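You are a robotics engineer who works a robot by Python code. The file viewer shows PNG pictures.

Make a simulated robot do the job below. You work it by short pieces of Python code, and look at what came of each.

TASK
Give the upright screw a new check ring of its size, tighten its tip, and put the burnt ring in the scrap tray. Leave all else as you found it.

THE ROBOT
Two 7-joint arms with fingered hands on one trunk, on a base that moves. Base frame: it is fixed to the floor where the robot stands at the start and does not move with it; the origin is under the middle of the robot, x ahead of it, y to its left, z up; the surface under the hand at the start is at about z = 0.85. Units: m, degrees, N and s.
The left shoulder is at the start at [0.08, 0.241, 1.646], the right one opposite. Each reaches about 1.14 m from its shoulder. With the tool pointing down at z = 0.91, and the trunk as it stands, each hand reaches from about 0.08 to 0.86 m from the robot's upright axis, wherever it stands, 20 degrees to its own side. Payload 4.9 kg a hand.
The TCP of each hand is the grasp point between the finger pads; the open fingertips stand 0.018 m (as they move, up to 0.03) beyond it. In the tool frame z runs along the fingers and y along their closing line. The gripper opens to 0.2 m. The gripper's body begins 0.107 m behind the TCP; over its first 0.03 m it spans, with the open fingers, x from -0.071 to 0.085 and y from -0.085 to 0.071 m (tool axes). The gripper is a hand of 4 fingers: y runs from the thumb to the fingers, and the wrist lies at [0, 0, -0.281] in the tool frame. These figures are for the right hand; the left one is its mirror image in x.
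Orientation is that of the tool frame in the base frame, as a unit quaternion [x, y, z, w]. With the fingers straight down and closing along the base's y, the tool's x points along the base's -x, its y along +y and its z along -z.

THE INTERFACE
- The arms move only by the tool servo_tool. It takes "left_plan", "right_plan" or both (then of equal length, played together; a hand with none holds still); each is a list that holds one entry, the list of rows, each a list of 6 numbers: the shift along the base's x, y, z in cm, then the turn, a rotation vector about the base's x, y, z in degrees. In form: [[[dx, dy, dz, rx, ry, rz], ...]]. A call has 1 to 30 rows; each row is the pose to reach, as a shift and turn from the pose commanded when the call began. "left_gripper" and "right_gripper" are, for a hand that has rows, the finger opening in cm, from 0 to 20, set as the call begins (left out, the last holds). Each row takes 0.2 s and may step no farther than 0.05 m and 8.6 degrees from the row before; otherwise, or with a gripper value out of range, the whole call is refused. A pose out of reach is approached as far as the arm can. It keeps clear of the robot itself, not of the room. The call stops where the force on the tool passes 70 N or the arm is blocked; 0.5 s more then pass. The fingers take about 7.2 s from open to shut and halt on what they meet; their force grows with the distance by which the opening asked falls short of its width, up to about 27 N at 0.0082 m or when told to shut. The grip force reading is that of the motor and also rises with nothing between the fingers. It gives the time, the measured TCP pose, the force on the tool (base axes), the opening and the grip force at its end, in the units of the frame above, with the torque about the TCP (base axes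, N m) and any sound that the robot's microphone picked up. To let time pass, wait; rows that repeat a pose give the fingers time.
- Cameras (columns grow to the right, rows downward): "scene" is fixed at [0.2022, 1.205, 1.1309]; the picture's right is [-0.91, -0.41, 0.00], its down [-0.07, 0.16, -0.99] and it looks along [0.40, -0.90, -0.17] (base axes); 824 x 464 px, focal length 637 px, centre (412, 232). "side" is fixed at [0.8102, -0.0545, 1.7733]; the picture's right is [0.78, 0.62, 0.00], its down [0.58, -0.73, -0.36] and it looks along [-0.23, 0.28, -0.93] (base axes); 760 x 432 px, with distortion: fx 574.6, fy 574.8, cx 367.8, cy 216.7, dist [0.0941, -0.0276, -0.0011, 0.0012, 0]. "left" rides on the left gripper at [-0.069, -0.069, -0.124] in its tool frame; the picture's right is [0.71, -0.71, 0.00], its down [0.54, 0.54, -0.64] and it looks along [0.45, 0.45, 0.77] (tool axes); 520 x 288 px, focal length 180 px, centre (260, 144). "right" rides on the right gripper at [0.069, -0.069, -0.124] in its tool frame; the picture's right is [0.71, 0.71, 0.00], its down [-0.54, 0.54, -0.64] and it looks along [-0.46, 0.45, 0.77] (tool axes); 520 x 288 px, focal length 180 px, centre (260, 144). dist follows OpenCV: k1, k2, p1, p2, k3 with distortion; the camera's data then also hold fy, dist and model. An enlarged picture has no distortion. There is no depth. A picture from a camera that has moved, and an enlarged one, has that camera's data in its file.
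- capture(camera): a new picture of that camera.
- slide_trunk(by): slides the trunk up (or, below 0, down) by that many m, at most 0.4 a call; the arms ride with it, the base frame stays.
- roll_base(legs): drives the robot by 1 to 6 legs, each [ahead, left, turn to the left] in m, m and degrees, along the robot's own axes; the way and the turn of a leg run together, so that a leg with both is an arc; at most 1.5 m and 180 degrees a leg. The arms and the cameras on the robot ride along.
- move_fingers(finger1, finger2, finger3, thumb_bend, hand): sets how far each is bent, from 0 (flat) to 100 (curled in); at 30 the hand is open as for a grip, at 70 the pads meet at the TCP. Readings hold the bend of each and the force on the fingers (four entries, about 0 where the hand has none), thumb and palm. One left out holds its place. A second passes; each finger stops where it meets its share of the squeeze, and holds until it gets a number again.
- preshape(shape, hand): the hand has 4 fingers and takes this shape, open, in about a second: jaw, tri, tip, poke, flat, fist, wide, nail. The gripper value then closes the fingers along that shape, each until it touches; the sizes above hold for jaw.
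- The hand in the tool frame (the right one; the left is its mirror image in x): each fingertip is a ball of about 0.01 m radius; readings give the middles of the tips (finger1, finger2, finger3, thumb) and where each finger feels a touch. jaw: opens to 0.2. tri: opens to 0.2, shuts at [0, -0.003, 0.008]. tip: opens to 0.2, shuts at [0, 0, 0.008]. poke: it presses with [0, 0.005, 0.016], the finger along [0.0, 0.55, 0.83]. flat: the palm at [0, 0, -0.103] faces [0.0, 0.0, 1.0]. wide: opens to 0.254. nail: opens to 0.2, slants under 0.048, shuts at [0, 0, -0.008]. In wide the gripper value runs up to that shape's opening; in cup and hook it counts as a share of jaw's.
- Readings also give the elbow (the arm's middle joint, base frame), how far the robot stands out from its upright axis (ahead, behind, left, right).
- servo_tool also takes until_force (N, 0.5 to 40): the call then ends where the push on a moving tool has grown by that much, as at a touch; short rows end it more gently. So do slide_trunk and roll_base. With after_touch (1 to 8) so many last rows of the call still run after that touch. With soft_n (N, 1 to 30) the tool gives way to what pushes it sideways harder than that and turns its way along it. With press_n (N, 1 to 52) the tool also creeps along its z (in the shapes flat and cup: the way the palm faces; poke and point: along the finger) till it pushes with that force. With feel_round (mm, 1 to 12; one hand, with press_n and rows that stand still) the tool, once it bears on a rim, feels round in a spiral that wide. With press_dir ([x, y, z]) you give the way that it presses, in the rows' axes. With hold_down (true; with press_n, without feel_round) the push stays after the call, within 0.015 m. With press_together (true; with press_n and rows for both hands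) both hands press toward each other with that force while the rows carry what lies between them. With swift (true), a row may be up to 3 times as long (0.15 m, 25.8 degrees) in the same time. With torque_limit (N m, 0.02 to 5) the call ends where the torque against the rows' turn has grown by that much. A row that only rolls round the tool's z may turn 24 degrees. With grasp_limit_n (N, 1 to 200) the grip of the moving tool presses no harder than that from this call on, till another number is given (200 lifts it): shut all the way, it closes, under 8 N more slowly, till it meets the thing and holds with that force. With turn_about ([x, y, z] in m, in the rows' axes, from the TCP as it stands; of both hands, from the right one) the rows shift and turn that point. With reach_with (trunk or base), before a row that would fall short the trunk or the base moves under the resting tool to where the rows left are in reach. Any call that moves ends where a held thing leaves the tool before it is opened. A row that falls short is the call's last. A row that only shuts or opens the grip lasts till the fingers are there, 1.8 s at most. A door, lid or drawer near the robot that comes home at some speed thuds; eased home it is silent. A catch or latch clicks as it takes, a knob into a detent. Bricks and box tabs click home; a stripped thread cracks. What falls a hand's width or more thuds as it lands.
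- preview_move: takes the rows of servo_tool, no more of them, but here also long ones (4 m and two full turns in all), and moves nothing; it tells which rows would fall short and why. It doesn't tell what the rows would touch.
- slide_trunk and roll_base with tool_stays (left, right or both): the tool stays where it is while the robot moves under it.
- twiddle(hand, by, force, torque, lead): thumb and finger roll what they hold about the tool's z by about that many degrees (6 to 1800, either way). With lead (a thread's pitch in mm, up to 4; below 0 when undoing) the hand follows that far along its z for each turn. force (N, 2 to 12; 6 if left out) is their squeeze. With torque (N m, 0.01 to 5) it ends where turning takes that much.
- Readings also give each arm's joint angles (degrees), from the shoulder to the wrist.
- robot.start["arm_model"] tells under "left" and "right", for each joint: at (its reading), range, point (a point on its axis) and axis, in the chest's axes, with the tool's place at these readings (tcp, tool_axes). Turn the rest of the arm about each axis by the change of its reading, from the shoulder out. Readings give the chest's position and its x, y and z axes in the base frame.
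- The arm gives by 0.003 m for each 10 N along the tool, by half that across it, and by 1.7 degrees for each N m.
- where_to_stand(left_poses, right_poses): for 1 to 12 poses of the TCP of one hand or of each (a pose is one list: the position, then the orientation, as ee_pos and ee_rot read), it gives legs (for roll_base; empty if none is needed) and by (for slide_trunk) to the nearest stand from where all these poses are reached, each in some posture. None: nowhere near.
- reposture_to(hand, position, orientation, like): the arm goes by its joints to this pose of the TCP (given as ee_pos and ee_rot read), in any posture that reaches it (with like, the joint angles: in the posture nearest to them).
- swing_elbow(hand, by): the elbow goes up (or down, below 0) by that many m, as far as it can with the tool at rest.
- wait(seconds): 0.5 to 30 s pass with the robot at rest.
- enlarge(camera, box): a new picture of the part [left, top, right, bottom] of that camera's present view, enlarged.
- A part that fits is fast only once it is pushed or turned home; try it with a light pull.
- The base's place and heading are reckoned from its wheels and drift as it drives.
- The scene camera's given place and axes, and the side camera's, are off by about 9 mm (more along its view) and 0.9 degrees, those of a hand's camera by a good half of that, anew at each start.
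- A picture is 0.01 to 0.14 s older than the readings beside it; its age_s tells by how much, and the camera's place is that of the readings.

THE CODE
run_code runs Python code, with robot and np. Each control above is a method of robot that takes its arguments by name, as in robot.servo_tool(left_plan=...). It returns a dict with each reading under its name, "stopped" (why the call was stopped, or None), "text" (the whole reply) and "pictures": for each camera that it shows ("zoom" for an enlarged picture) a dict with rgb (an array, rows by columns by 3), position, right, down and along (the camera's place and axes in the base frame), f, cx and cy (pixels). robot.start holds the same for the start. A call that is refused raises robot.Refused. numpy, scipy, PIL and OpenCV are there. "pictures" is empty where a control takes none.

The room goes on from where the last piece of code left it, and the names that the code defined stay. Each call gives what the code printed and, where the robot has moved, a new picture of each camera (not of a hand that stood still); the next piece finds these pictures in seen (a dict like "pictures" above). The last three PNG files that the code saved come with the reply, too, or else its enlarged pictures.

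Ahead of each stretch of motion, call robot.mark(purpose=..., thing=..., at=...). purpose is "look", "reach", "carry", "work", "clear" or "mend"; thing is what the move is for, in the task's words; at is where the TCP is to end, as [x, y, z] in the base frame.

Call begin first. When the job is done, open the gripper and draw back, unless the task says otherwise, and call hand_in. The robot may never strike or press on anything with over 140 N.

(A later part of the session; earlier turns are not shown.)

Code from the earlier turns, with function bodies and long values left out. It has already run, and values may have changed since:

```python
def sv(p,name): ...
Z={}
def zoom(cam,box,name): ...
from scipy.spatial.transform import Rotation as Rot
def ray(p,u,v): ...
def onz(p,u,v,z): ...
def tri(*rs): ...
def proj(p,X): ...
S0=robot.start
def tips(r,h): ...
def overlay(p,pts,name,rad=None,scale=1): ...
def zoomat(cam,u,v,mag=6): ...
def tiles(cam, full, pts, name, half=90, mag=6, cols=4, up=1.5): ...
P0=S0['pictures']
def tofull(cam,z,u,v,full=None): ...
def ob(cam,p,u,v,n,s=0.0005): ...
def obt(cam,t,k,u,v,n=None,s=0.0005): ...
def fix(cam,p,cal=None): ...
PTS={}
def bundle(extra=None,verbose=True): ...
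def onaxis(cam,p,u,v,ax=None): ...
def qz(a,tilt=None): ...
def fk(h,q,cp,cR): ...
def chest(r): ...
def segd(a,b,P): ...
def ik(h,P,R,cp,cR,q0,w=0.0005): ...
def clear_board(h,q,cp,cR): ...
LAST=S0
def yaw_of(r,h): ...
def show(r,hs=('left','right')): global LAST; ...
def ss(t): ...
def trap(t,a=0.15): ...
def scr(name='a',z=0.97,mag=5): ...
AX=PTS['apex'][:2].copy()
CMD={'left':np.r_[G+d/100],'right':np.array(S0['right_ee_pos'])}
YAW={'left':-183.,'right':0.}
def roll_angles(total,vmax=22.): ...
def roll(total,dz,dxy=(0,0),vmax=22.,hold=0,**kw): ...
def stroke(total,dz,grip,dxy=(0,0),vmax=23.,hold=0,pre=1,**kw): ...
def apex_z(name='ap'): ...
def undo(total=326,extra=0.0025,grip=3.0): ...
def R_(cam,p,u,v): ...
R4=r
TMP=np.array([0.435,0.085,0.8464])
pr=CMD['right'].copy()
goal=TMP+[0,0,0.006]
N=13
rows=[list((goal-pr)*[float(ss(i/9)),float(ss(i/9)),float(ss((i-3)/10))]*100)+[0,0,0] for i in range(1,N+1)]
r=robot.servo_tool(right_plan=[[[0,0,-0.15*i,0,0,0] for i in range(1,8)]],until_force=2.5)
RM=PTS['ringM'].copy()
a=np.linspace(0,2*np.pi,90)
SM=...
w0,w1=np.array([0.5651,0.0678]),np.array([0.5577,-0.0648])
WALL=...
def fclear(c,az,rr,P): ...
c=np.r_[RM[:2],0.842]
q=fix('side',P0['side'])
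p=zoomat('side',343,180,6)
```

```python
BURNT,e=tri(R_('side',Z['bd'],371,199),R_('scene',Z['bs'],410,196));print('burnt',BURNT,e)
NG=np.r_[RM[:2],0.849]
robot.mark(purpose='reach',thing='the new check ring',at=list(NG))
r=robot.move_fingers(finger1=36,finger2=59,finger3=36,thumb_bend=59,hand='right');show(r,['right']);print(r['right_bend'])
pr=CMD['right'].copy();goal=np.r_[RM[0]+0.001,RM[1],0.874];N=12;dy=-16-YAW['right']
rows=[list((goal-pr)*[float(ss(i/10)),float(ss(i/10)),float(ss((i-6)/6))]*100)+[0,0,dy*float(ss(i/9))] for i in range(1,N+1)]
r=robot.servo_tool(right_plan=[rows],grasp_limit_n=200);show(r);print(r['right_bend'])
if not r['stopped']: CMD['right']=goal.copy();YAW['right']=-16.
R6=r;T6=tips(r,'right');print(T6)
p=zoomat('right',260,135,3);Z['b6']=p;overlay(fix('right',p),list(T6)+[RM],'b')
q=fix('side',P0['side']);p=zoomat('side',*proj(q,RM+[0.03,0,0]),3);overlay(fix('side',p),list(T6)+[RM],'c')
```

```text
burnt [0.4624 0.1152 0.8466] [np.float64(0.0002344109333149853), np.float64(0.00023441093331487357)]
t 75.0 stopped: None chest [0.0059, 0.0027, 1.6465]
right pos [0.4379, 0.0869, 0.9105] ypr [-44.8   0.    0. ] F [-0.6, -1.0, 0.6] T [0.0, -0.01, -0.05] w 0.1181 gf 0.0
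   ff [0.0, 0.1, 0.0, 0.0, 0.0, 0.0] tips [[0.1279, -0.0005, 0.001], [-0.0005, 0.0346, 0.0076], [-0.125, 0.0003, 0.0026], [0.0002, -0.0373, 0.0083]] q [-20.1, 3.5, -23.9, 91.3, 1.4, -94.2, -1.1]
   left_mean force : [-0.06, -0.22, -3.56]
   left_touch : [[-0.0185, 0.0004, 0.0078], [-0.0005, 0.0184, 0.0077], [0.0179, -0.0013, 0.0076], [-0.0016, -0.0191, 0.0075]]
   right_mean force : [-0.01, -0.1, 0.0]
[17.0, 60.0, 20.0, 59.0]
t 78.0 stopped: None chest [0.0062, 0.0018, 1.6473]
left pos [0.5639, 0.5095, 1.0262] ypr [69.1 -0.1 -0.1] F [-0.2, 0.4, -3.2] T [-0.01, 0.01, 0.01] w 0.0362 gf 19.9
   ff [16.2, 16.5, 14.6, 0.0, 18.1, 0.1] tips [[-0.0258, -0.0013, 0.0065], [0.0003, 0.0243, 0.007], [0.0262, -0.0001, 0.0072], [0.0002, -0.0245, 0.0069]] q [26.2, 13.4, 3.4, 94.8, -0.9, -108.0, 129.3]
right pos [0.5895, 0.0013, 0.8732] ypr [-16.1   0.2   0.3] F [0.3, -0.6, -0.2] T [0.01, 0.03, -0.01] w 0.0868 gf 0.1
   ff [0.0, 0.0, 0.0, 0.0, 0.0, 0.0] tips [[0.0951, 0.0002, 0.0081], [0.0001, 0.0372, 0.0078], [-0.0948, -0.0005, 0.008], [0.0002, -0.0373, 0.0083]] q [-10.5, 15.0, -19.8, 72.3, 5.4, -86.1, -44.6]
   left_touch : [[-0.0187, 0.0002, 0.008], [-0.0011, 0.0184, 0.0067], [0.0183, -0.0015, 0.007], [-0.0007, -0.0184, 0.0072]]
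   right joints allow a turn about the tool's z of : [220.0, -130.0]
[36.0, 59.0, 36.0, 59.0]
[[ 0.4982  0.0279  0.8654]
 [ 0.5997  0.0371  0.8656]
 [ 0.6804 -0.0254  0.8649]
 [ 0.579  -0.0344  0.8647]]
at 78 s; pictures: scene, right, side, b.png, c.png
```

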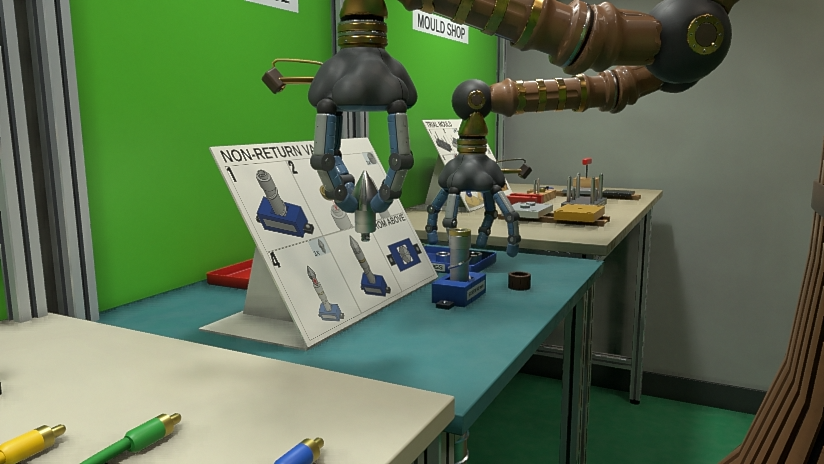

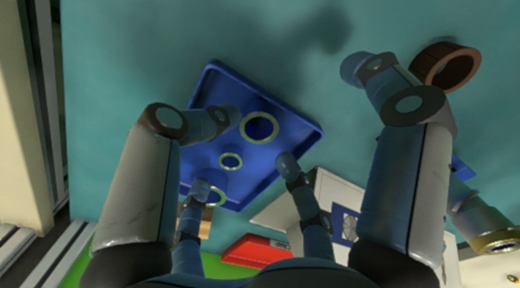

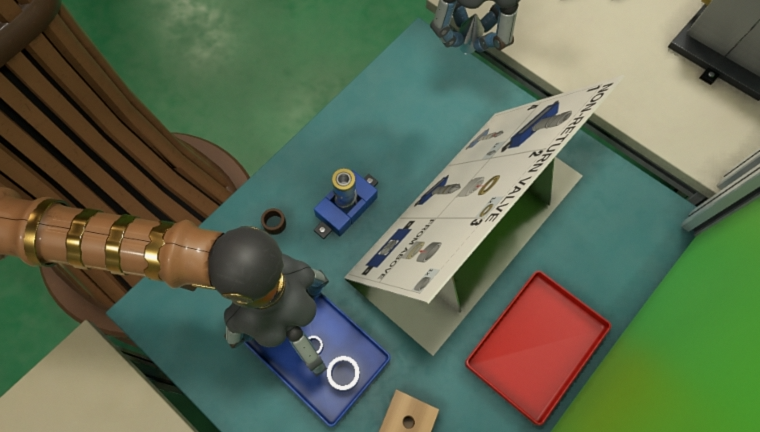

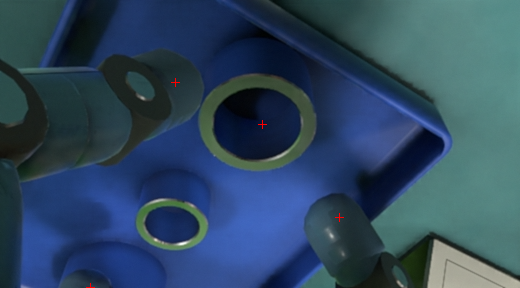

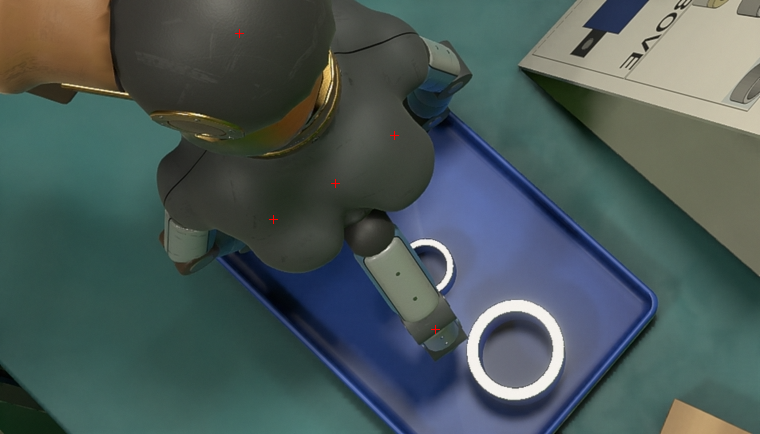

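```python
X=onz(fix('right',Z['b6']),257.5,126,0.8505);print(X)
RM=np.r_[(X[:2]*0.7+RM[:2]*0.3),0.8505];NG=np.r_[RM[:2],0.8485]
robot.mark(purpose='reach',thing='the new check ring',at=list(NG))
d=NG-np.array(LAST['right_ee_pos']);print(d)
rows=[list(d*[float(ss(i/3)),float(ss(i/3)),float(ss(i/6))]*100)+[0,0,0] for i in range(1,7)]
r=robot.servo_tool(right_plan=[rows],until_force=4);show(r,['right'])
if not r['stopped']: CMD['right']+=d
T7=tips(r,'right');print(T7)
p=zoomat('right',260,135,3);Z['b7']=p;overlay(fix('right',p),list(T7)+[RM],'b')
q=fix('scene',P0['scene']);p=zoomat('scene',*proj(q,RM+[0.02,0,0]),5);overlay(fix('scene',p),list(T7)+[RM],'c')
```

```text
[ 0.5893 -0.0013  0.8505]
[-0.0006 -0.0023 -0.0247]
t 79.6 stopped: None chest [0.0064, 0.0018, 1.6473]
right pos [0.5873, -0.0025, 0.8505] ypr [-16.1   0.3   0.3] F [-0.6, 0.0, -0.1] T [0.01, -0.01, 0.0] w 0.0868 gf 0.1
   ff [0.1, 0.1, 0.0, 0.0, 0.0, 0.0] tips [[0.0951, 0.0002, 0.0081], [0.0001, 0.0372, 0.0078], [-0.0948, -0.0005, 0.008], [0.0002, -0.0373, 0.0083]] q [-10.5, 15.2, -19.8, 68.7, 5.5, -82.8, -44.9]
   left_touch : [[-0.0184, -0.0002, 0.0067], [-0.0003, 0.0176, 0.0071], [0.0178, -0.0019, 0.0079], [-0.0014, -0.0191, 0.007]]
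   right joints allow a turn about the tool's z of : [220.0, -130.0]
[[ 0.496   0.0241  0.8429]
 [ 0.5975  0.0333  0.8429]
 [ 0.6782 -0.0292  0.842 ]
 [ 0.5767 -0.0382  0.842 ]]
at 80 s; pictures: scene, right, side, b.png, c.png
```

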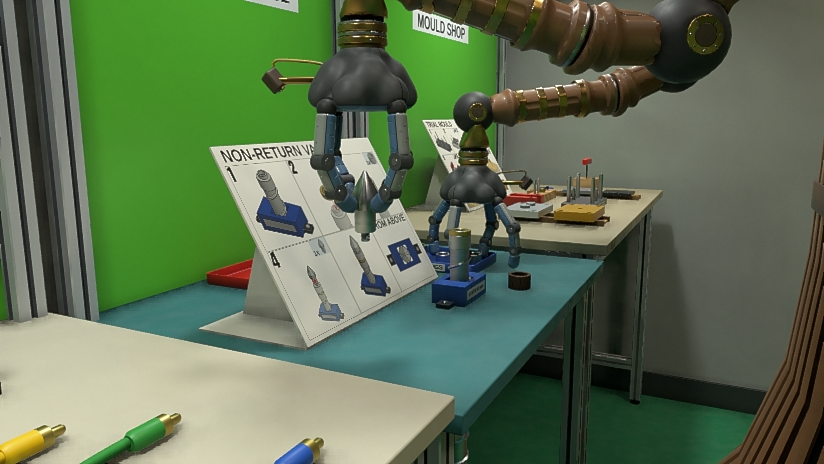

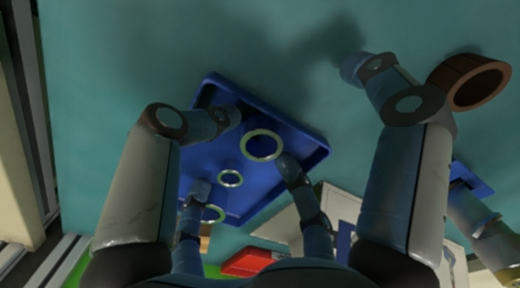

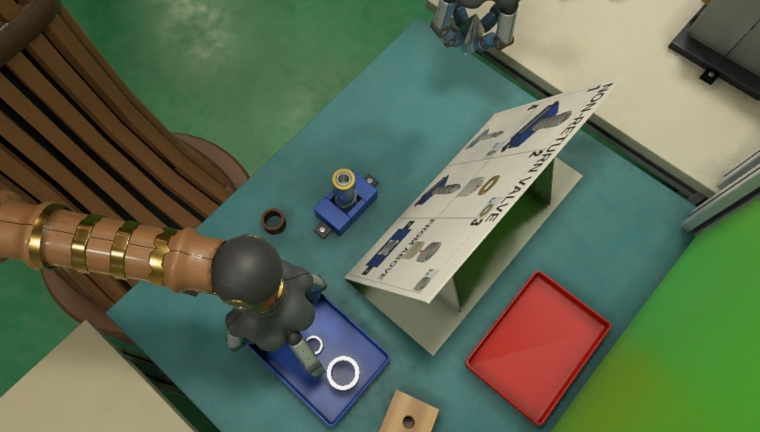

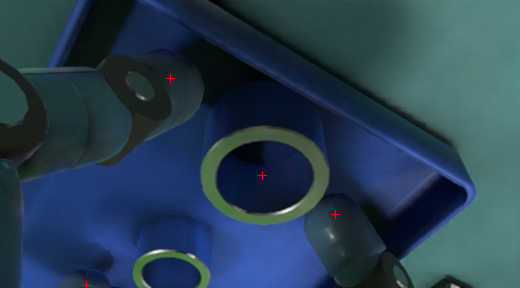

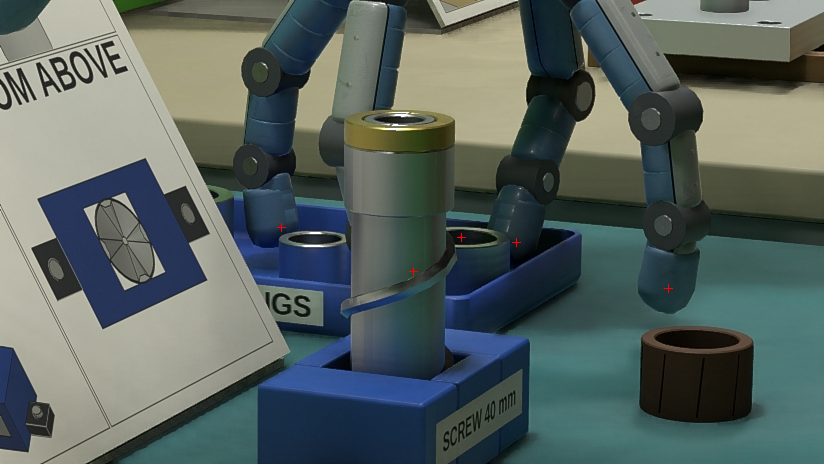

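```python
def in_tool(h,p):
    # the same picture with its camera given in the tool frame
    sgn=1 if h=='right' else -1
    R0=Rot.from_quat(S0[h+'_ee_rot']).inv();q=dict(p)
    q['position']=np.array([0.069*sgn,-0.0695,-0.124])
    a=np.array([-0.455*sgn,0.455,0.7655]);a/=np.linalg.norm(a);rt=np.array([1,sgn,0])/2**.5
    q['right'],q['along'],q['down']=rt,a,np.cross(a,rt)
    return fix(h,q)
def fit_circle(q,uvs,z):
    X=np.array([onz(q,u,v,z)[:2] for u,v in uvs]);A=np.c_[2*X,np.ones(len(X))];s=np.linalg.lstsq(A,(X**2).sum(1),rcond=None)[0]
    return s[:2],np.sqrt(s[2]+s[:2]@s[:2])
q=in_tool('right',Z['b7'])
print([proj(q,t) for t in LAST['right_fingertips']])
print('new',fit_circle(q,[(201,174),(329.5,174),(265,126),(265,225)],0.0),fit_circle(q,[(216,176),(314.5,176),(265,140),(265,213)],0.0))
q=in_tool('right',Z['b4']);print('burnt held',fit_circle(q,[(194,206),(322,206),(258,157),(258,257)],-0.0005))
q=in_tool('right',Z['b3']);print('burnt before',fit_circle(q,[(198,207),(325,207),(261,159),(261,257)],-0.0007))
q=in_tool('right',Z['b7'])
a=np.linspace(0,6.28,24);overlay(q,[[0.0197*np.cos(t),0.0197*np.sin(t),0] for t in a]+LAST['right_fingertips'],'a',scale=2)
```

```text
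[array([549.3476, -54.7395]), array([336.4245, 220.0393]), array([ 89.0408, 289.6469]), array([172.9368,  86.4312])]
new (array([-0.0002,  0.0013]), np.float64(0.01988392213256753)) (array([0.    , 0.0011]), np.float64(0.014948891615820418))
burnt held (array([-0.002 , -0.0001]), np.float64(0.019943694620824848))
burnt before (array([-0.0013,  0.0008]), np.float64(0.0196744753681855))
at 80 s; pictures: a.png
```

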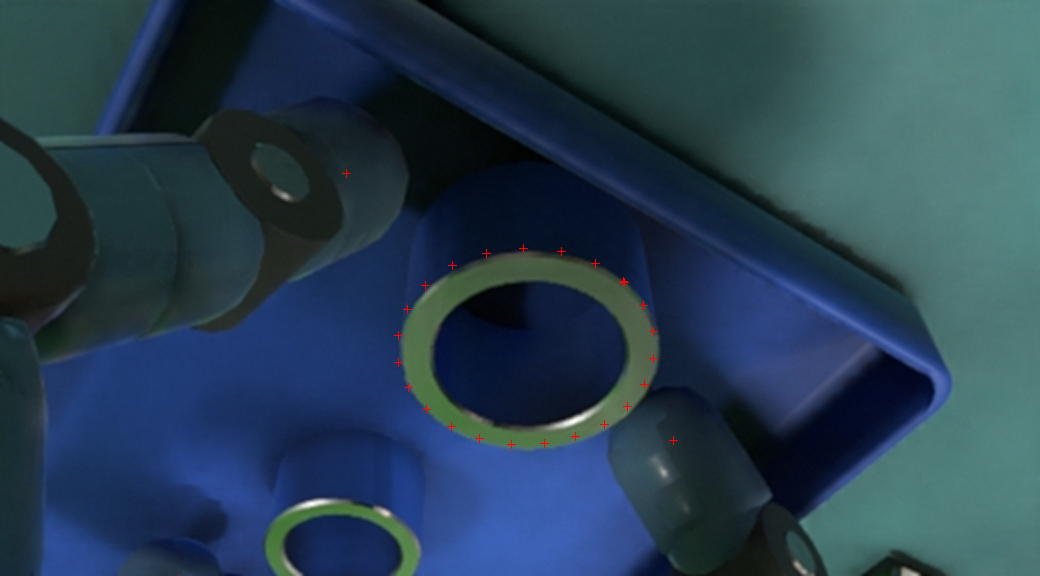

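```python
robot.mark(purpose='reach',thing='the new check ring',at=list(NG))
r=robot.move_fingers(finger2=63.5,thumb_bend=63.8,hand='right');show(r,['right']);print(r['right_bend'])
ff=r['right_finger forces']
if min(ff[1],ff[4])>3:
    robot.mark(purpose='carry',thing='the new check ring',at=list(NG+[0,0,0.026]))
    r=robot.servo_tool(right_plan=[[[0.1*z/2.6,0,z,0,0,0] for z in(0.3,0.9,1.6,2.2,2.6)]]);show(r,['right'])
    if not r['stopped']:
        CMD['right']+=[0.001,0,0.026]
        r=robot.move_fingers(finger1=64,finger3=64,hand='right');show(r,['right']);print(r['right_bend'])
p=zoomat('right',260,135,3);Z['b8']=p;sv(p,'b.png')
q=fix('scene',P0['scene']);p=zoomat('scene',*proj(q,RM+[0.0,0,0.02]),5);sv(p,'c.png')
```

```text
t 80.8 stopped: None chest [0.0063, 0.0018, 1.6473]
right pos [0.5882, -0.002, 0.8506] ypr [-16.1   0.2   0.3] F [-0.6, 0.7, 0.2] T [-0.02, -0.02, 0.0] w 0.084 gf 2.2
   ff [0.0, 2.5, 0.1, 0.0, 2.4, 0.0] tips [[0.0951, 0.0002, 0.0081], [-0.0006, 0.0257, 0.0078], [-0.0948, -0.0005, 0.008], [-0.0002, -0.0294, 0.0077]] q [-10.5, 15.2, -19.8, 68.5, 5.5, -82.6, -44.9]
   left_mean force : [-0.01, -0.08, -3.41]
   left_touch : [[-0.0191, -0.0001, 0.0064], [-0.0003, 0.0175, 0.0068], [0.0172, -0.0011, 0.0062], [-0.0008, -0.0189, 0.0075]]
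   right_mean force : [-0.23, 0.41, 0.02]
   right_touch : [None, [-0.0003, 0.0179, 0.0081], None, [0.0003, -0.0212, 0.0076]]
[36.0, 64.0, 36.0, 63.0]
at 81 s; pictures: scene, side, b.png, c.png
```

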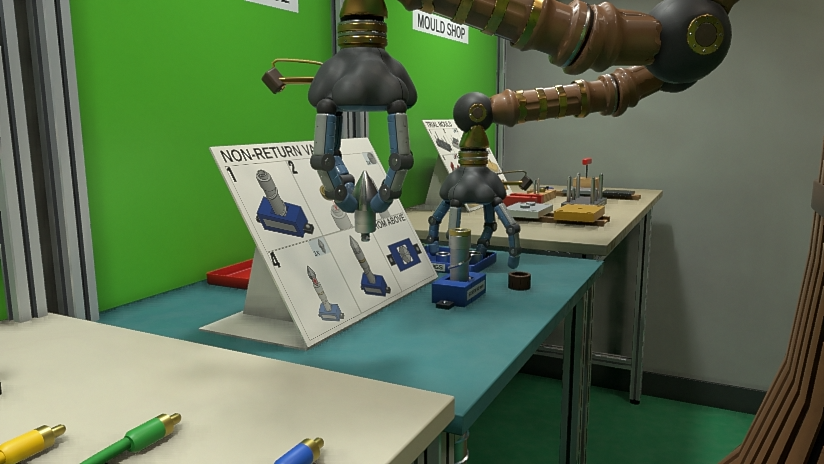

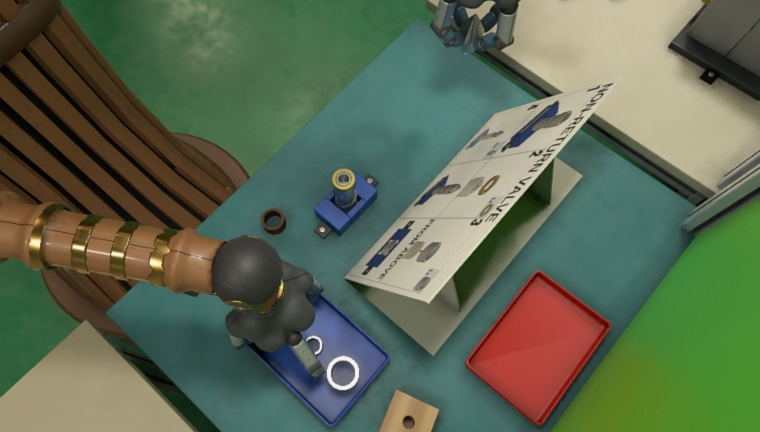

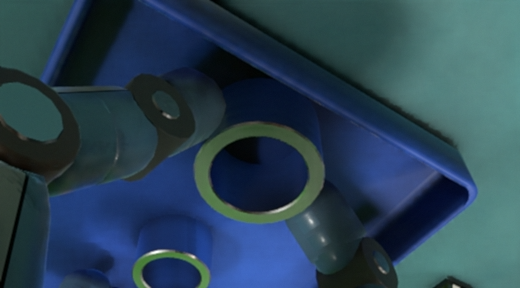

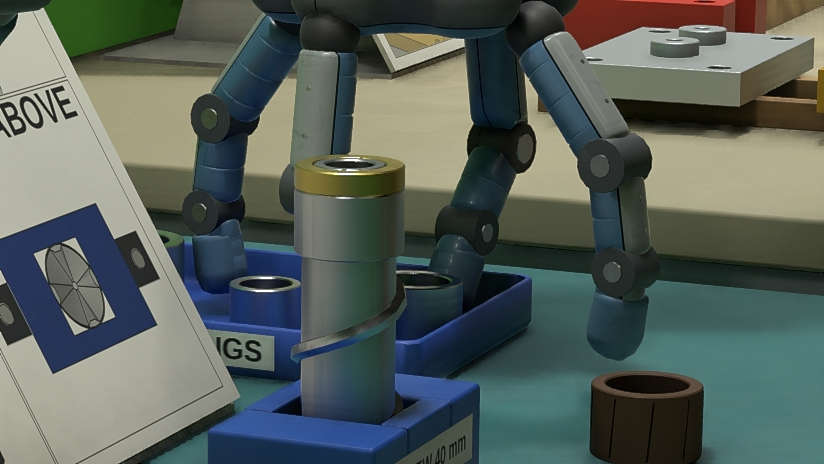

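```python
r=robot.move_fingers(finger2=65,thumb_bend=66.2,hand='right');show(r,['right']);print(r['right_bend'])
ff=r['right_finger forces']
if min(ff[1],ff[4])>4:
    robot.mark(purpose='carry',thing='the new check ring',at=list(NG+[0,0,0.026]))
    r=robot.servo_tool(right_plan=[[[0.05*z/2.6,0,z,0,0,0] for z in(0.3,0.9,1.6,2.2,2.6)]]);show(r,['right'])
    if not r['stopped']:
        CMD['right']+=[0.0005,0,0.026]
        r=robot.move_fingers(finger1=65.6,finger3=65.6,hand='right');show(r,['right']);print(r['right_bend'])
p=zoomat('right',260,135,3);Z['b8']=p;sv(p,'b.png')
q=fix('scene',P0['scene']);p=zoomat('scene',*proj(q,RM+[0.0,0,0.02]),5);sv(p,'c.png')
```

```text
t 81.7 stopped: None chest [0.0062, 0.0019, 1.6473]
right pos [0.5907, -0.0034, 0.8531] ypr [-16.1   0.1   0.5] F [1.4, -0.6, 2.2] T [-0.02, -0.04, -0.04] w 0.0834 gf 9.2
   ff [0.1, 9.1, 0.0, 0.0, 9.1, 0.0] tips [[0.0951, 0.0002, 0.0081], [0.0009, 0.0274, 0.0107], [-0.0948, -0.0005, 0.008], [0.0007, -0.0254, 0.011]] q [-10.5, 15.2, -19.8, 68.9, 5.4, -82.8, -44.9]
   left_mean force : [0.11, -0.22, -3.73]
   left_touch : [[-0.0193, 0.0004, 0.0073], [-0.0001, 0.0181, 0.0071], [0.0178, -0.0007, 0.0064], [-0.001, -0.0183, 0.0073]]
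   right_mean force : [0.4, -0.52, 3.3]
   right_touch : [None, [0.001, 0.0212, 0.0116], None, [0.0002, -0.0181, 0.0113]]
[36.0, 62.0, 36.0, 66.0]
t 83.2 stopped: None chest [0.0065, 0.0018, 1.6473]
right pos [0.5917, -0.0017, 0.8757] ypr [-16.1   0.1   0.2] F [0.7, -0.5, -0.9] T [-0.01, -0.03, -0.03] w 0.0835 gf 8.0
   ff [0.1, 7.8, 0.0, 0.0, 7.8, 0.0] tips [[0.0951, 0.0002, 0.0081], [0.0016, 0.0276, 0.0114], [-0.0948, -0.0005, 0.008], [-0.0002, -0.0258, 0.0115]] q [-10.2, 14.7, -19.7, 72.9, 5.3, -86.4, -44.9]
   left_touch : [[-0.0191, 0.0001, 0.0069], [-0.0008, 0.0184, 0.0076], [0.0181, -0.0015, 0.0073], [-0.0012, -0.0193, 0.0074]]
   right_touch : [None, [0.0023, 0.0194, 0.0104], None, [-0.0002, -0.0185, 0.0106]]
   right joints allow a turn about the tool's z of : [220.0, -130.0]
t 84.2 stopped: None chest [0.0064, 0.0018, 1.6473]
right pos [0.5916, -0.0017, 0.8756] ypr [-16.1   0.1   0.2] F [-0.1, 0.1, -2.1] T [-0.01, -0.05, 0.0] w 0.0527 gf 8.3
   ff [0.1, 7.6, 0.0, 0.1, 7.7, 0.1] tips [[0.0627, 0.0005, 0.0134], [0.0081, 0.0275, 0.0098], [-0.0645, -0.0001, 0.013], [-0.0002, -0.0258, 0.0115]] q [-10.2, 14.7, -19.7, 72.8, 5.3, -86.4, -44.9]
   left_mean force : [-0.05, 0.31, -3.59]
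   left_touch : [[-0.0182, 0.0004, 0.0069], [-0.0002, 0.0175, 0.0072], [0.0183, -0.0006, 0.0069], [-0.0013, -0.0185, 0.0061]]
   right_mean force : [0.2, 0.01, -0.91]
   right_touch : [None, [0.0076, 0.0202, 0.0101], None, [0.0011, -0.018, 0.0107]]
[48.0, 63.0, 48.0, 66.0]
at 84 s; pictures: scene, right, side, b.png, c.png
```

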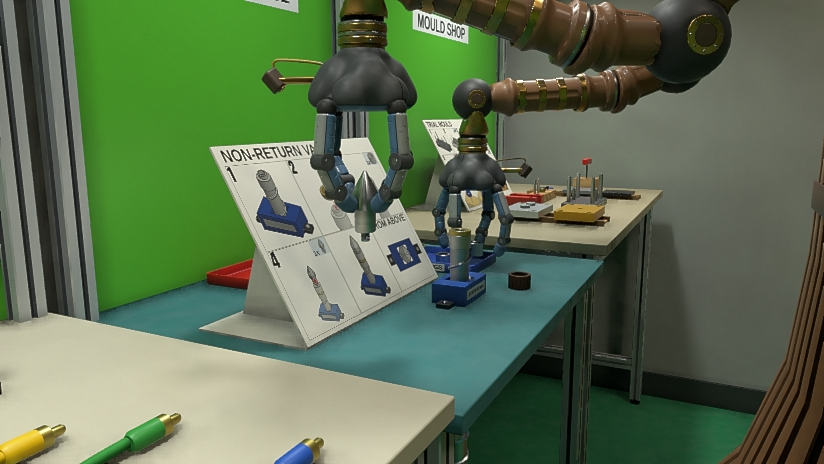

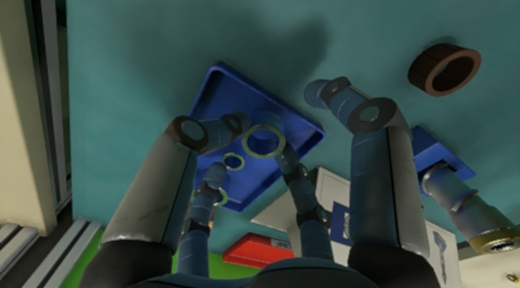

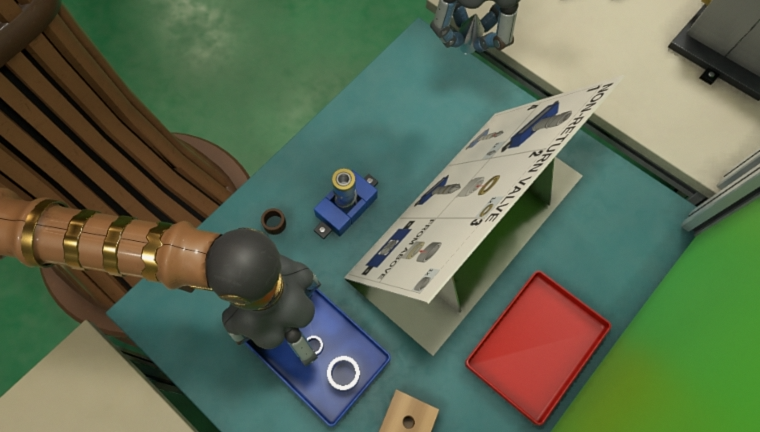

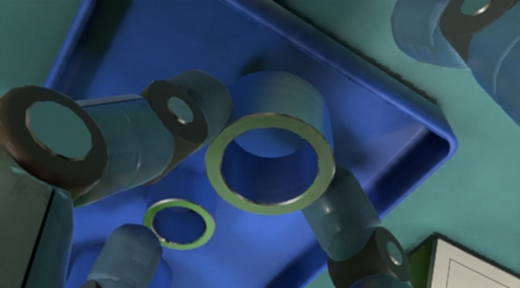

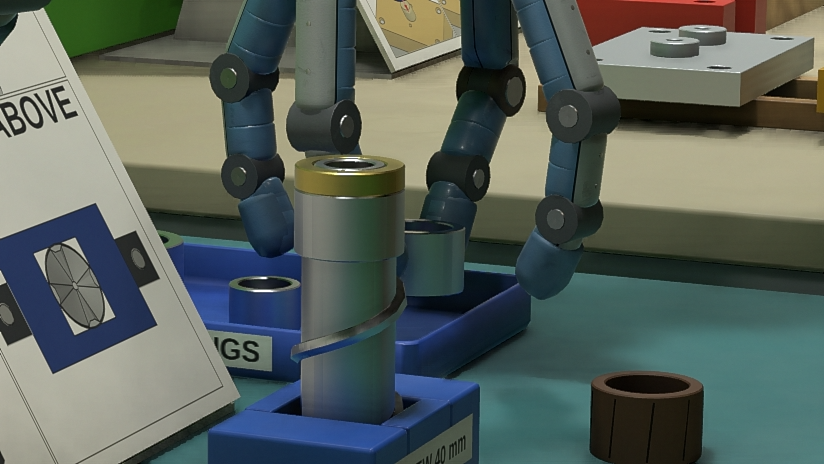

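```python
robot.mark(purpose='carry',thing='the new check ring',at=list(NG+[0,0,0.026]))
r=robot.move_fingers(finger1=64.8,finger2=64.2,finger3=64.8,thumb_bend=65.1,hand='right');show(r,['right']);print(r['right_bend'])
p=zoomat('right',260,135,3);Z['b8']=p;sv(p,'b.png')
q=fix('scene',P0['scene']);p=zoomat('scene',*proj(q,RM+[0.0,0,0.02]),5);sv(p,'c.png')
```

```text
t 85.4 stopped: None chest [0.0063, 0.0018, 1.6473]
right pos [0.5916, -0.0017, 0.8759] ypr [-16.1   0.1   0.2] F [-0.1, -0.5, 0.6] T [0.0, 0.01, 0.01] w 0.0189 gf 0.0
   ff [0.1, 0.1, 0.0, 0.1, 0.0, 0.0] tips [[0.0254, -0.0004, 0.0082], [0.0008, 0.0232, 0.0075], [-0.0267, -0.0003, 0.0081], [0.0006, -0.0233, 0.0091]] q [-10.2, 14.7, -19.7, 72.9, 5.3, -86.4, -44.9]
   left_mean force : [0.21, -0.08, -3.39]
   left_touch : [[-0.0192, -0.0007, 0.0076], [0.0002, 0.0179, 0.007], [0.0178, -0.0005, 0.0076], [-0.0017, -0.0194, 0.007]]
   right_mean force : [-0.13, -0.19, -0.15]
[64.0, 64.0, 63.0, 65.0]
at 85 s; pictures: scene, right, side, b.png, c.png
```

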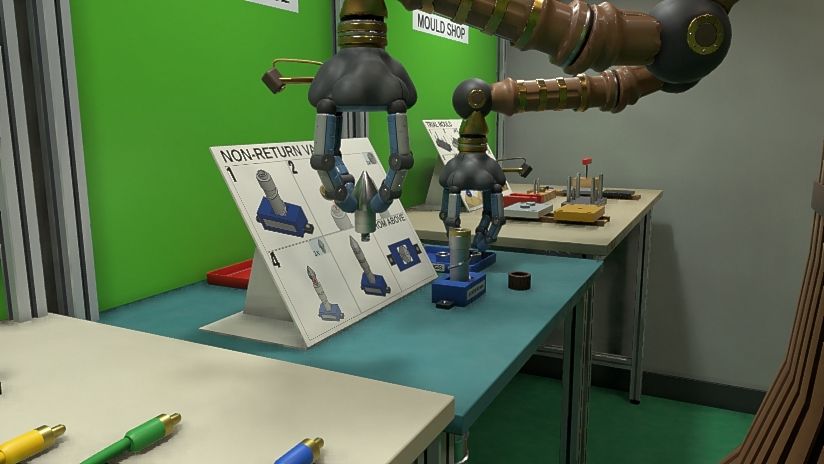

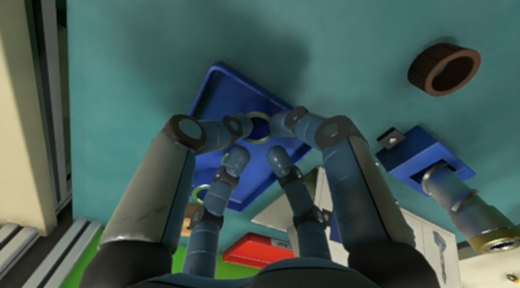

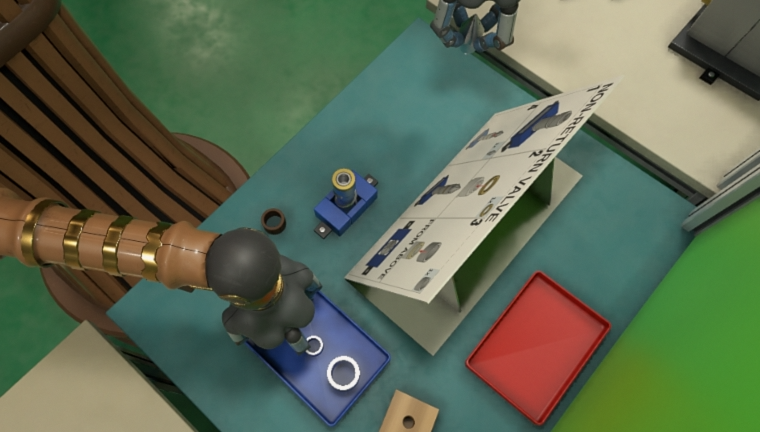

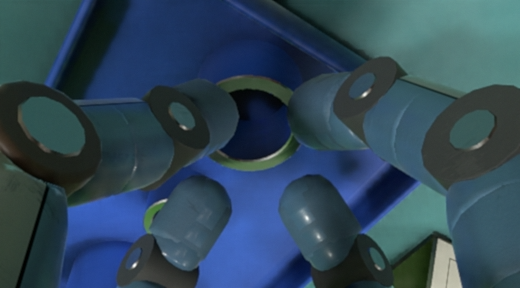

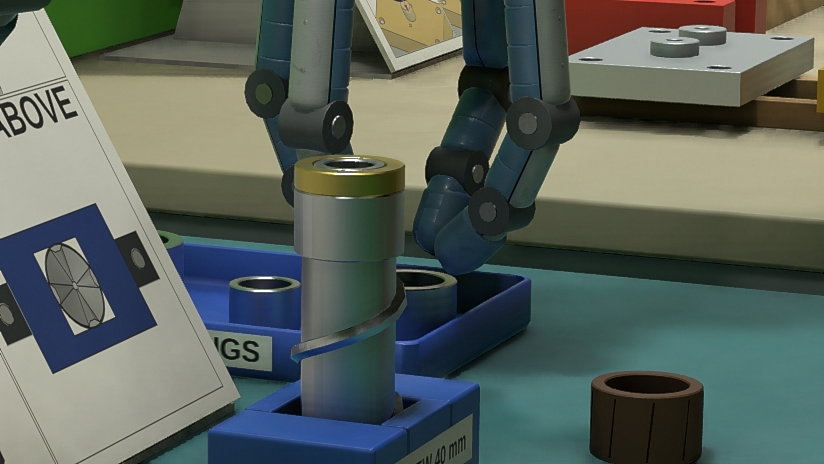

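```python
robot.mark(purpose='mend',thing='the new check ring',at=[0.593,-0.002,0.874])
dy=-48.3-YAW['right']
rows=[[0,0,0.8*float(ss(i/6)),0,0,dy*float(ss(i/6))] for i in range(1,7)]
r=robot.servo_tool(right_plan=[rows]);show(r,['right'])
assert not r['stopped']
CMD['right'][2]+=0.008;YAW['right']=-48.3
r=robot.preshape(shape='jaw',hand='right');show(r,['right'])
print(CMD)
p=zoomat('right',260,120,3);Z['b9']=p;sv(p,'b.png');R9=r
q=fix('scene',P0['scene']);p=zoomat('scene',*proj(q,RM),6);Z['c9']=p;sv(p,'c.png')
```

```text
t 87.1 stopped: None chest [0.0062, 0.0018, 1.6473]
right pos [0.589, -0.0021, 0.8835] ypr [-48.4   0.3  -0.1] F [0.4, -0.3, 0.9] T [-0.03, 0.02, 0.02] w 0.0187 gf 0.0
   ff [0.0, 0.0, 0.1, 0.1, 0.0, 0.0] tips [[0.0254, -0.0004, 0.0082], [0.0004, 0.0247, 0.008], [-0.0245, 0.0006, 0.0092], [0.0006, -0.0233, 0.0091]] q [-13.3, 14.3, -15.5, 74.1, 4.0, -87.9, -13.5]
   left_touch : [[-0.0187, 0.0007, 0.0069], [0.0004, 0.0179, 0.007], [0.0177, -0.0011, 0.0067], [-0.0013, -0.02, 0.0071]]
   right joints allow a turn about the tool's z of : [190.0, -200.0]
t 88.0 stopped: None chest [0.0063, 0.0018, 1.6473]
right pos [0.5895, -0.0023, 0.8838] ypr [-48.3   0.3  -0.1] F [0.0, 0.5, -0.1] T [0.0, 0.02, 0.0] w 0.189 gf 0.0
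   ff [0.1, 0.0, 0.0, 0.1, 0.0, 0.0] tips [[0.1053, -0.0001, 0.0098], [0.0, 0.1056, 0.0107], [-0.1046, 0.0002, 0.0101], [-0.0004, -0.1079, 0.0092]] q [-13.2, 14.4, -15.5, 74.1, 4.0, -87.9, -13.6]
   left_touch : [[-0.0198, 0.0007, 0.0065], [0.0001, 0.0178, 0.006], [0.0188, -0.0007, 0.0072], [-0.001, -0.019, 0.007]]
{'left': array([0.565, 0.51 , 1.025]), 'right': array([ 0.5891, -0.0025,  0.8833])}
at 88 s; pictures: scene, right, side, b.png, c.png
```

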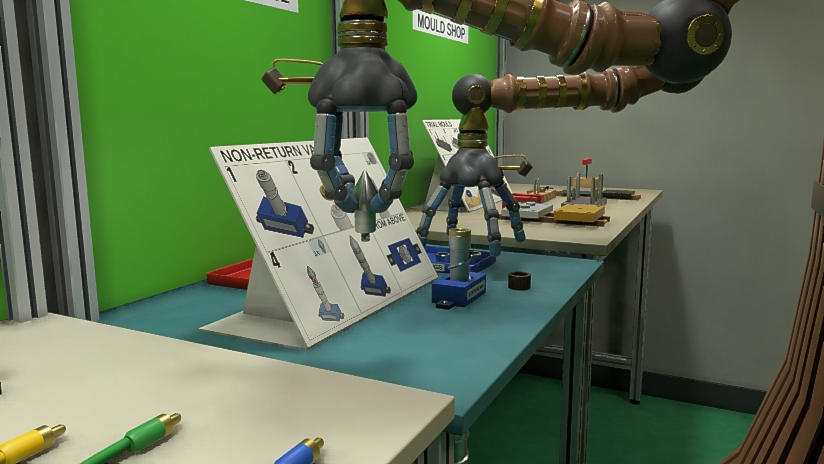

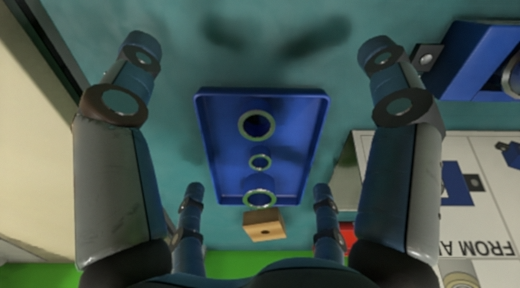

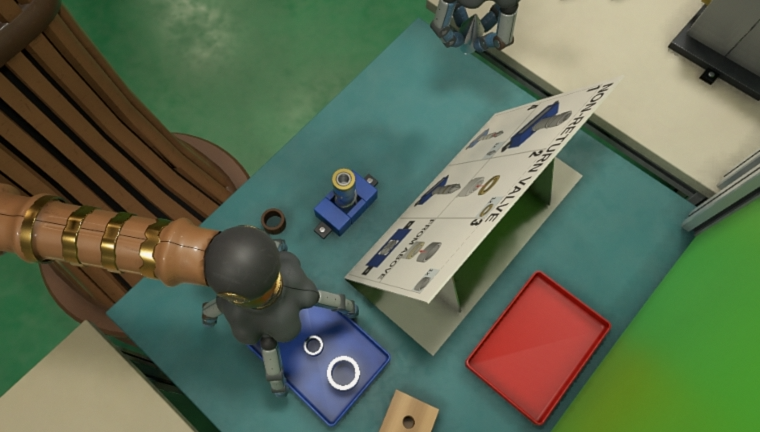

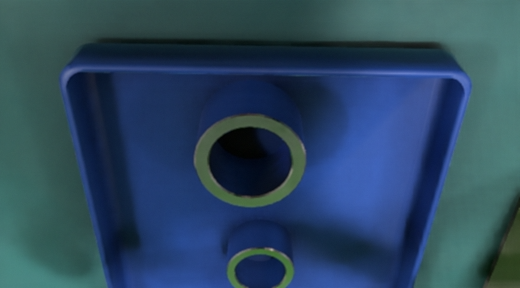

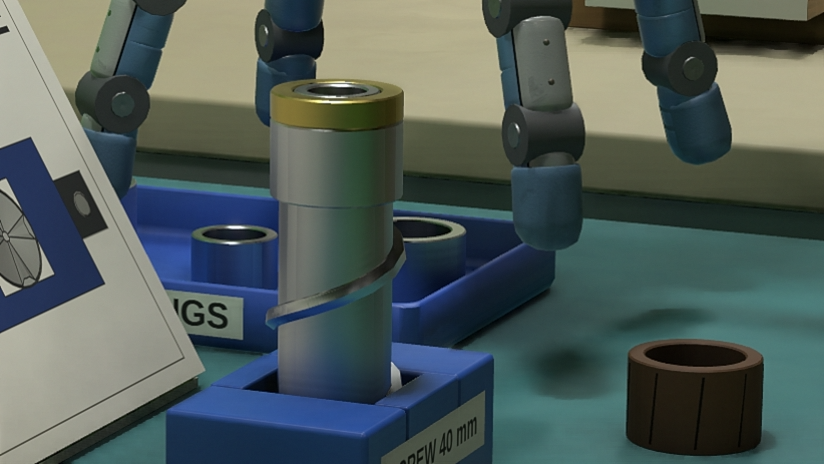

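```python
def in_world(h,p,r):
    q=in_tool(h,p);R=Rot.from_quat(r[h+'_ee_rot'])
    q['position']=np.array(r[h+'_ee_pos'])+R.apply(q['position'])
    for k in('right','down','along'): q[k]=R.apply(q[k])
    return q
for q in(in_world('right',Z['b9'],R9),fix('right',Z['b9'])):
    print('ring',fit_circle(q,[(194,158),(306,158),(250,114),(250,207)],0.8505),'small',onz(q,260.5,273,0.844),'wall inner',onz(q,150,70,0.843),onz(q,380,74,0.843))
print(onz(fix('scene',Z['c9']),409.5,229,0.8505),onz(fix('scene',Z['c9']),234,234,0.844))
```

```text
ring (array([ 0.5905, -0.0065]), np.float64(0.01985031496490492)) small [ 0.6527 -0.0052  0.844 ] wall inner [ 0.5572 -0.0378  0.843 ] [0.5618 0.0379 0.843 ]
ring (array([ 0.5916, -0.0063]), np.float64(0.019821128632862145)) small [ 0.6538 -0.0049  0.844 ] wall inner [ 0.5584 -0.0375  0.843 ] [0.563  0.0381 0.843 ]
[ 0.5908 -0.0056  0.8505] [ 0.6535 -0.0037  0.844 ]
at 88 s; pictures: none, as the robot has not moved
```

```python
robot.mark(purpose='reach',thing='the new check ring',at=[0.606,-0.007,0.848])
goal=np.array([0.593,-0.0062,0.873]);d=goal-CMD['right'];N=26
rows=[list(d*float(i/N)*100)+[0,0,0] for i in range(1,N+1)]
r=robot.servo_tool(right_plan=[rows],right_gripper=4.7);show(r,['right']);assert not r['stopped']
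CMD['right']=goal.copy()
if r['right_grip_width']<0.052:
    way=np.array([[0.5935,-0.0062,0.869],[0.595,-0.0063,0.865],[0.5975,-0.0064,0.8615],[0.6005,-0.0066,0.8585],[0.6035,-0.0068,0.8555],[0.6065,-0.007,0.8525],[0.6095,-0.0071,0.8495],[0.612,-0.0072,0.847]])
    r=robot.servo_tool(right_plan=[[list((w-goal)*100)+[0,0,0] for w in way]],until_force=5);show(r,['right'])
    if not r['stopped']: CMD['right']=way[-1].copy()
p=zoomat('right',260,135,3);Z['b10']=p;sv(p,'b.png');R10=r
q=fix('scene',P0['scene']);p=zoomat('scene',*proj(q,RM),6);Z['c10']=p;sv(p,'c.png')
```

```text
t 96.5 stopped: None chest [0.0062, 0.0018, 1.6473]
right pos [0.5936, -0.0058, 0.8724] ypr [-48.3   0.3  -0.1] F [0.0, -0.7, -0.2] T [-0.02, 0.03, -0.03] w 0.0456 gf 0.1
   ff [0.0, 0.0, 0.1, 0.0, 0.0, 0.1] tips [[0.0332, -0.0003, 0.0088], [-0.001, 0.0326, 0.0081], [-0.0325, -0.0005, 0.0082], [0.0003, -0.0321, 0.0079]] q [-13.0, 14.8, -15.4, 71.9, 4.1, -86.2, -14.1]
   left_touch : [[-0.0192, 0.0004, 0.0068], [0.0006, 0.0184, 0.0071], [0.0175, -0.0009, 0.0068], [-0.0008, -0.019, 0.0068]]
   right joints allow a turn about the tool's z of : [190.0, -200.0]
t 98.6 stopped: None chest [0.0066, 0.0019, 1.6473]
right pos [0.6129, -0.0073, 0.8486] ypr [-48.3   0.3  -0.1] F [-0.6, -0.4, 0.0] T [-0.03, 0.0, 0.0] w 0.048 gf 0.1
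   ff [0.1, 0.0, 0.0, 0.0, 0.2, 0.0] tips [[0.0332, -0.0003, 0.0088], [-0.001, 0.0326, 0.0081], [-0.0325, -0.0005, 0.0082], [-0.0003, -0.0341, 0.0084]] q [-13.3, 18.2, -15.2, 63.7, 5.0, -81.3, -14.7]
   left_touch : [[-0.0184, 0.0001, 0.0071], [0.0003, 0.0177, 0.0064], [0.0179, -0.0015, 0.0075], [-0.0004, -0.0193, 0.0065]]
   right joints allow a turn about the tool's z of : [190.0, -170.0]
at 99 s; pictures: scene, right, side, b.png, c.png
```

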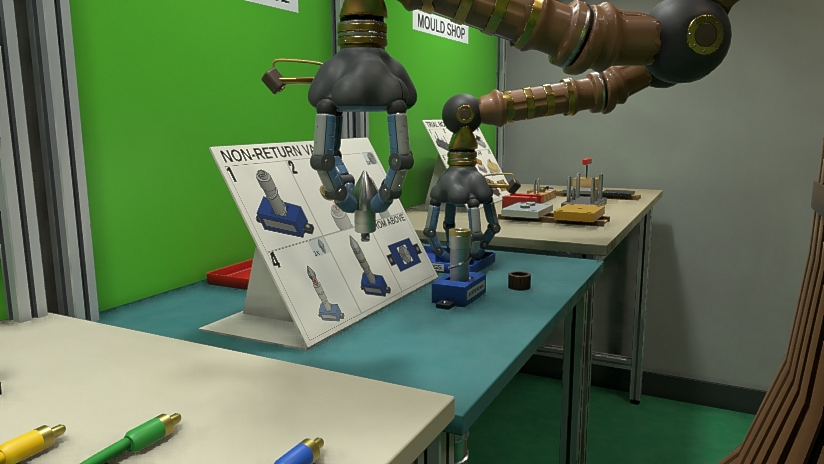

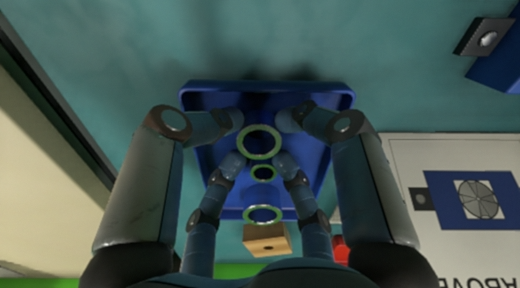

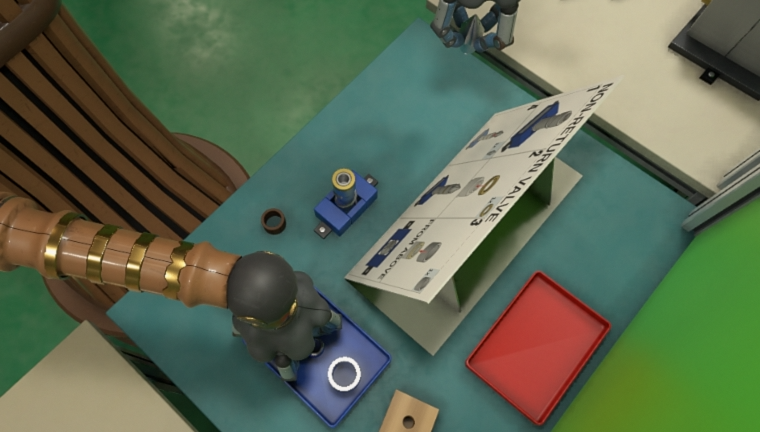

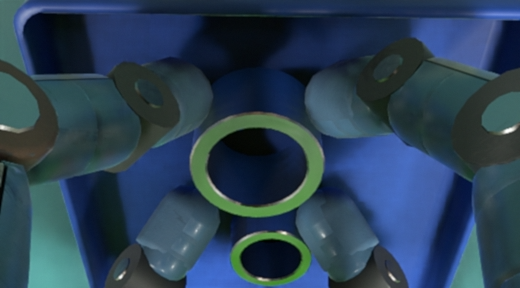

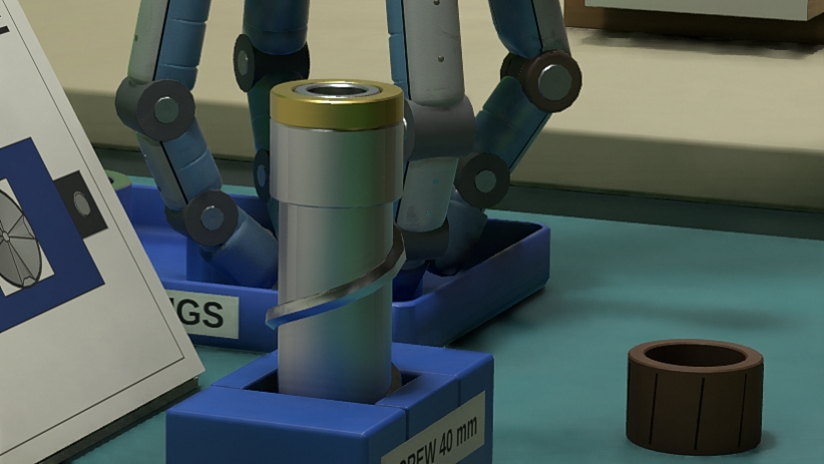

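```python
c,rad=fit_circle(in_world('right',Z['b10'],R10),[(190,163),(324.5,163),(257,112),(257,217)],0.8505);print(c,rad)
d=np.r_[(c-np.array(R10['right_ee_pos'][:2]))*0.9,0];print(d)
robot.mark(purpose='reach',thing='the new check ring',at=[c[0],c[1],0.848])
r=robot.servo_tool(right_plan=[[list(d*s*100)+[0,0,0] for s in(0.7,1,1,1)]],right_gripper=3.2);show(r,['right']);CMD['right']+=d
GN=r
ff=r['right_finger forces']
if min(ff[0],ff[1],ff[2],ff[4])>4:
    robot.mark(purpose='carry',thing='the new check ring',at=[c[0],c[1],0.878])
    r=robot.servo_tool(right_plan=[[[0,0,z,0,0,0] for z in(0.2,0.7,1.4,2.1,2.7,3.0)]]);show(r,['right'])
    if not r['stopped']: CMD['right'][2]+=0.03
p=zoomat('right',260,135,3);Z['b11']=p;sv(p,'b.png');R11=r
```

```text
[ 0.6081 -0.0088] 0.02006890179741139
[-0.0043 -0.0014  0.    ]
t 99.8 stopped: None chest [0.0066, 0.0019, 1.6473]
right pos [0.6079, -0.0084, 0.8477] ypr [-48.3   0.3  -0.1] F [0.1, 0.2, -0.4] T [0.01, -0.01, -0.03] w 0.0398 gf 17.1
   ff [12.5, 12.7, 12.5, 0.0, 12.4, 0.0] tips [[0.0275, 0.0, 0.0072], [0.0002, 0.0246, 0.0066], [-0.025, -0.0005, 0.0068], [0.0002, -0.0276, 0.0067]] q [-13.2, 17.5, -15.2, 64.7, 4.8, -81.5, -14.7]
   left_mean force : [0.05, -0.25, -4.04]
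   left_touch : [[-0.0194, 0.0002, 0.0063], [0.0003, 0.0183, 0.0068], [0.0174, -0.0004, 0.007], [0.0005, -0.0183, 0.007]]
   right_mean force : [0.25, -0.03, 0.17]
   right_touch : [[0.0208, -0.0004, 0.0069], [-0.0003, 0.0183, 0.0062], [-0.0176, -0.0002, 0.008], [0.0004, -0.0208, 0.0074]]
   right joints allow a turn about the tool's z of : [190.0, -170.0]
t 101.3 stopped: None chest [0.0065, 0.0019, 1.6473]
right pos [0.6069, -0.0096, 0.8794] ypr [-48.3   0.3  -0.1] F [-0.9, -0.1, -1.4] T [0.03, -0.02, 0.01] w 0.0398 gf 24.5
   ff [20.1, 20.2, 19.2, 0.0, 20.0, 0.0] tips [[0.027, 0.0003, 0.0073], [0.0002, 0.0246, 0.0066], [-0.0238, 0.0002, 0.0072], [0.0002, -0.0276, 0.0067]] q [-12.7, 16.5, -15.1, 70.4, 4.5, -86.3, -14.9]
   left_touch : [[-0.019, -0.0011, 0.0066], [-0.0004, 0.0184, 0.0073], [0.0174, -0.0008, 0.0079], [-0.0016, -0.0192, 0.0071]]
   right_touch : [[0.0198, 0.0001, 0.0072], [-0.0002, 0.0176, 0.0073], [-0.0172, -0.0001, 0.007], [-0.0002, -0.0209, 0.0055]]
   right joints allow a turn about the tool's z of : [190.0, -200.0]
at 101 s; pictures: scene, right, side, b.png
```

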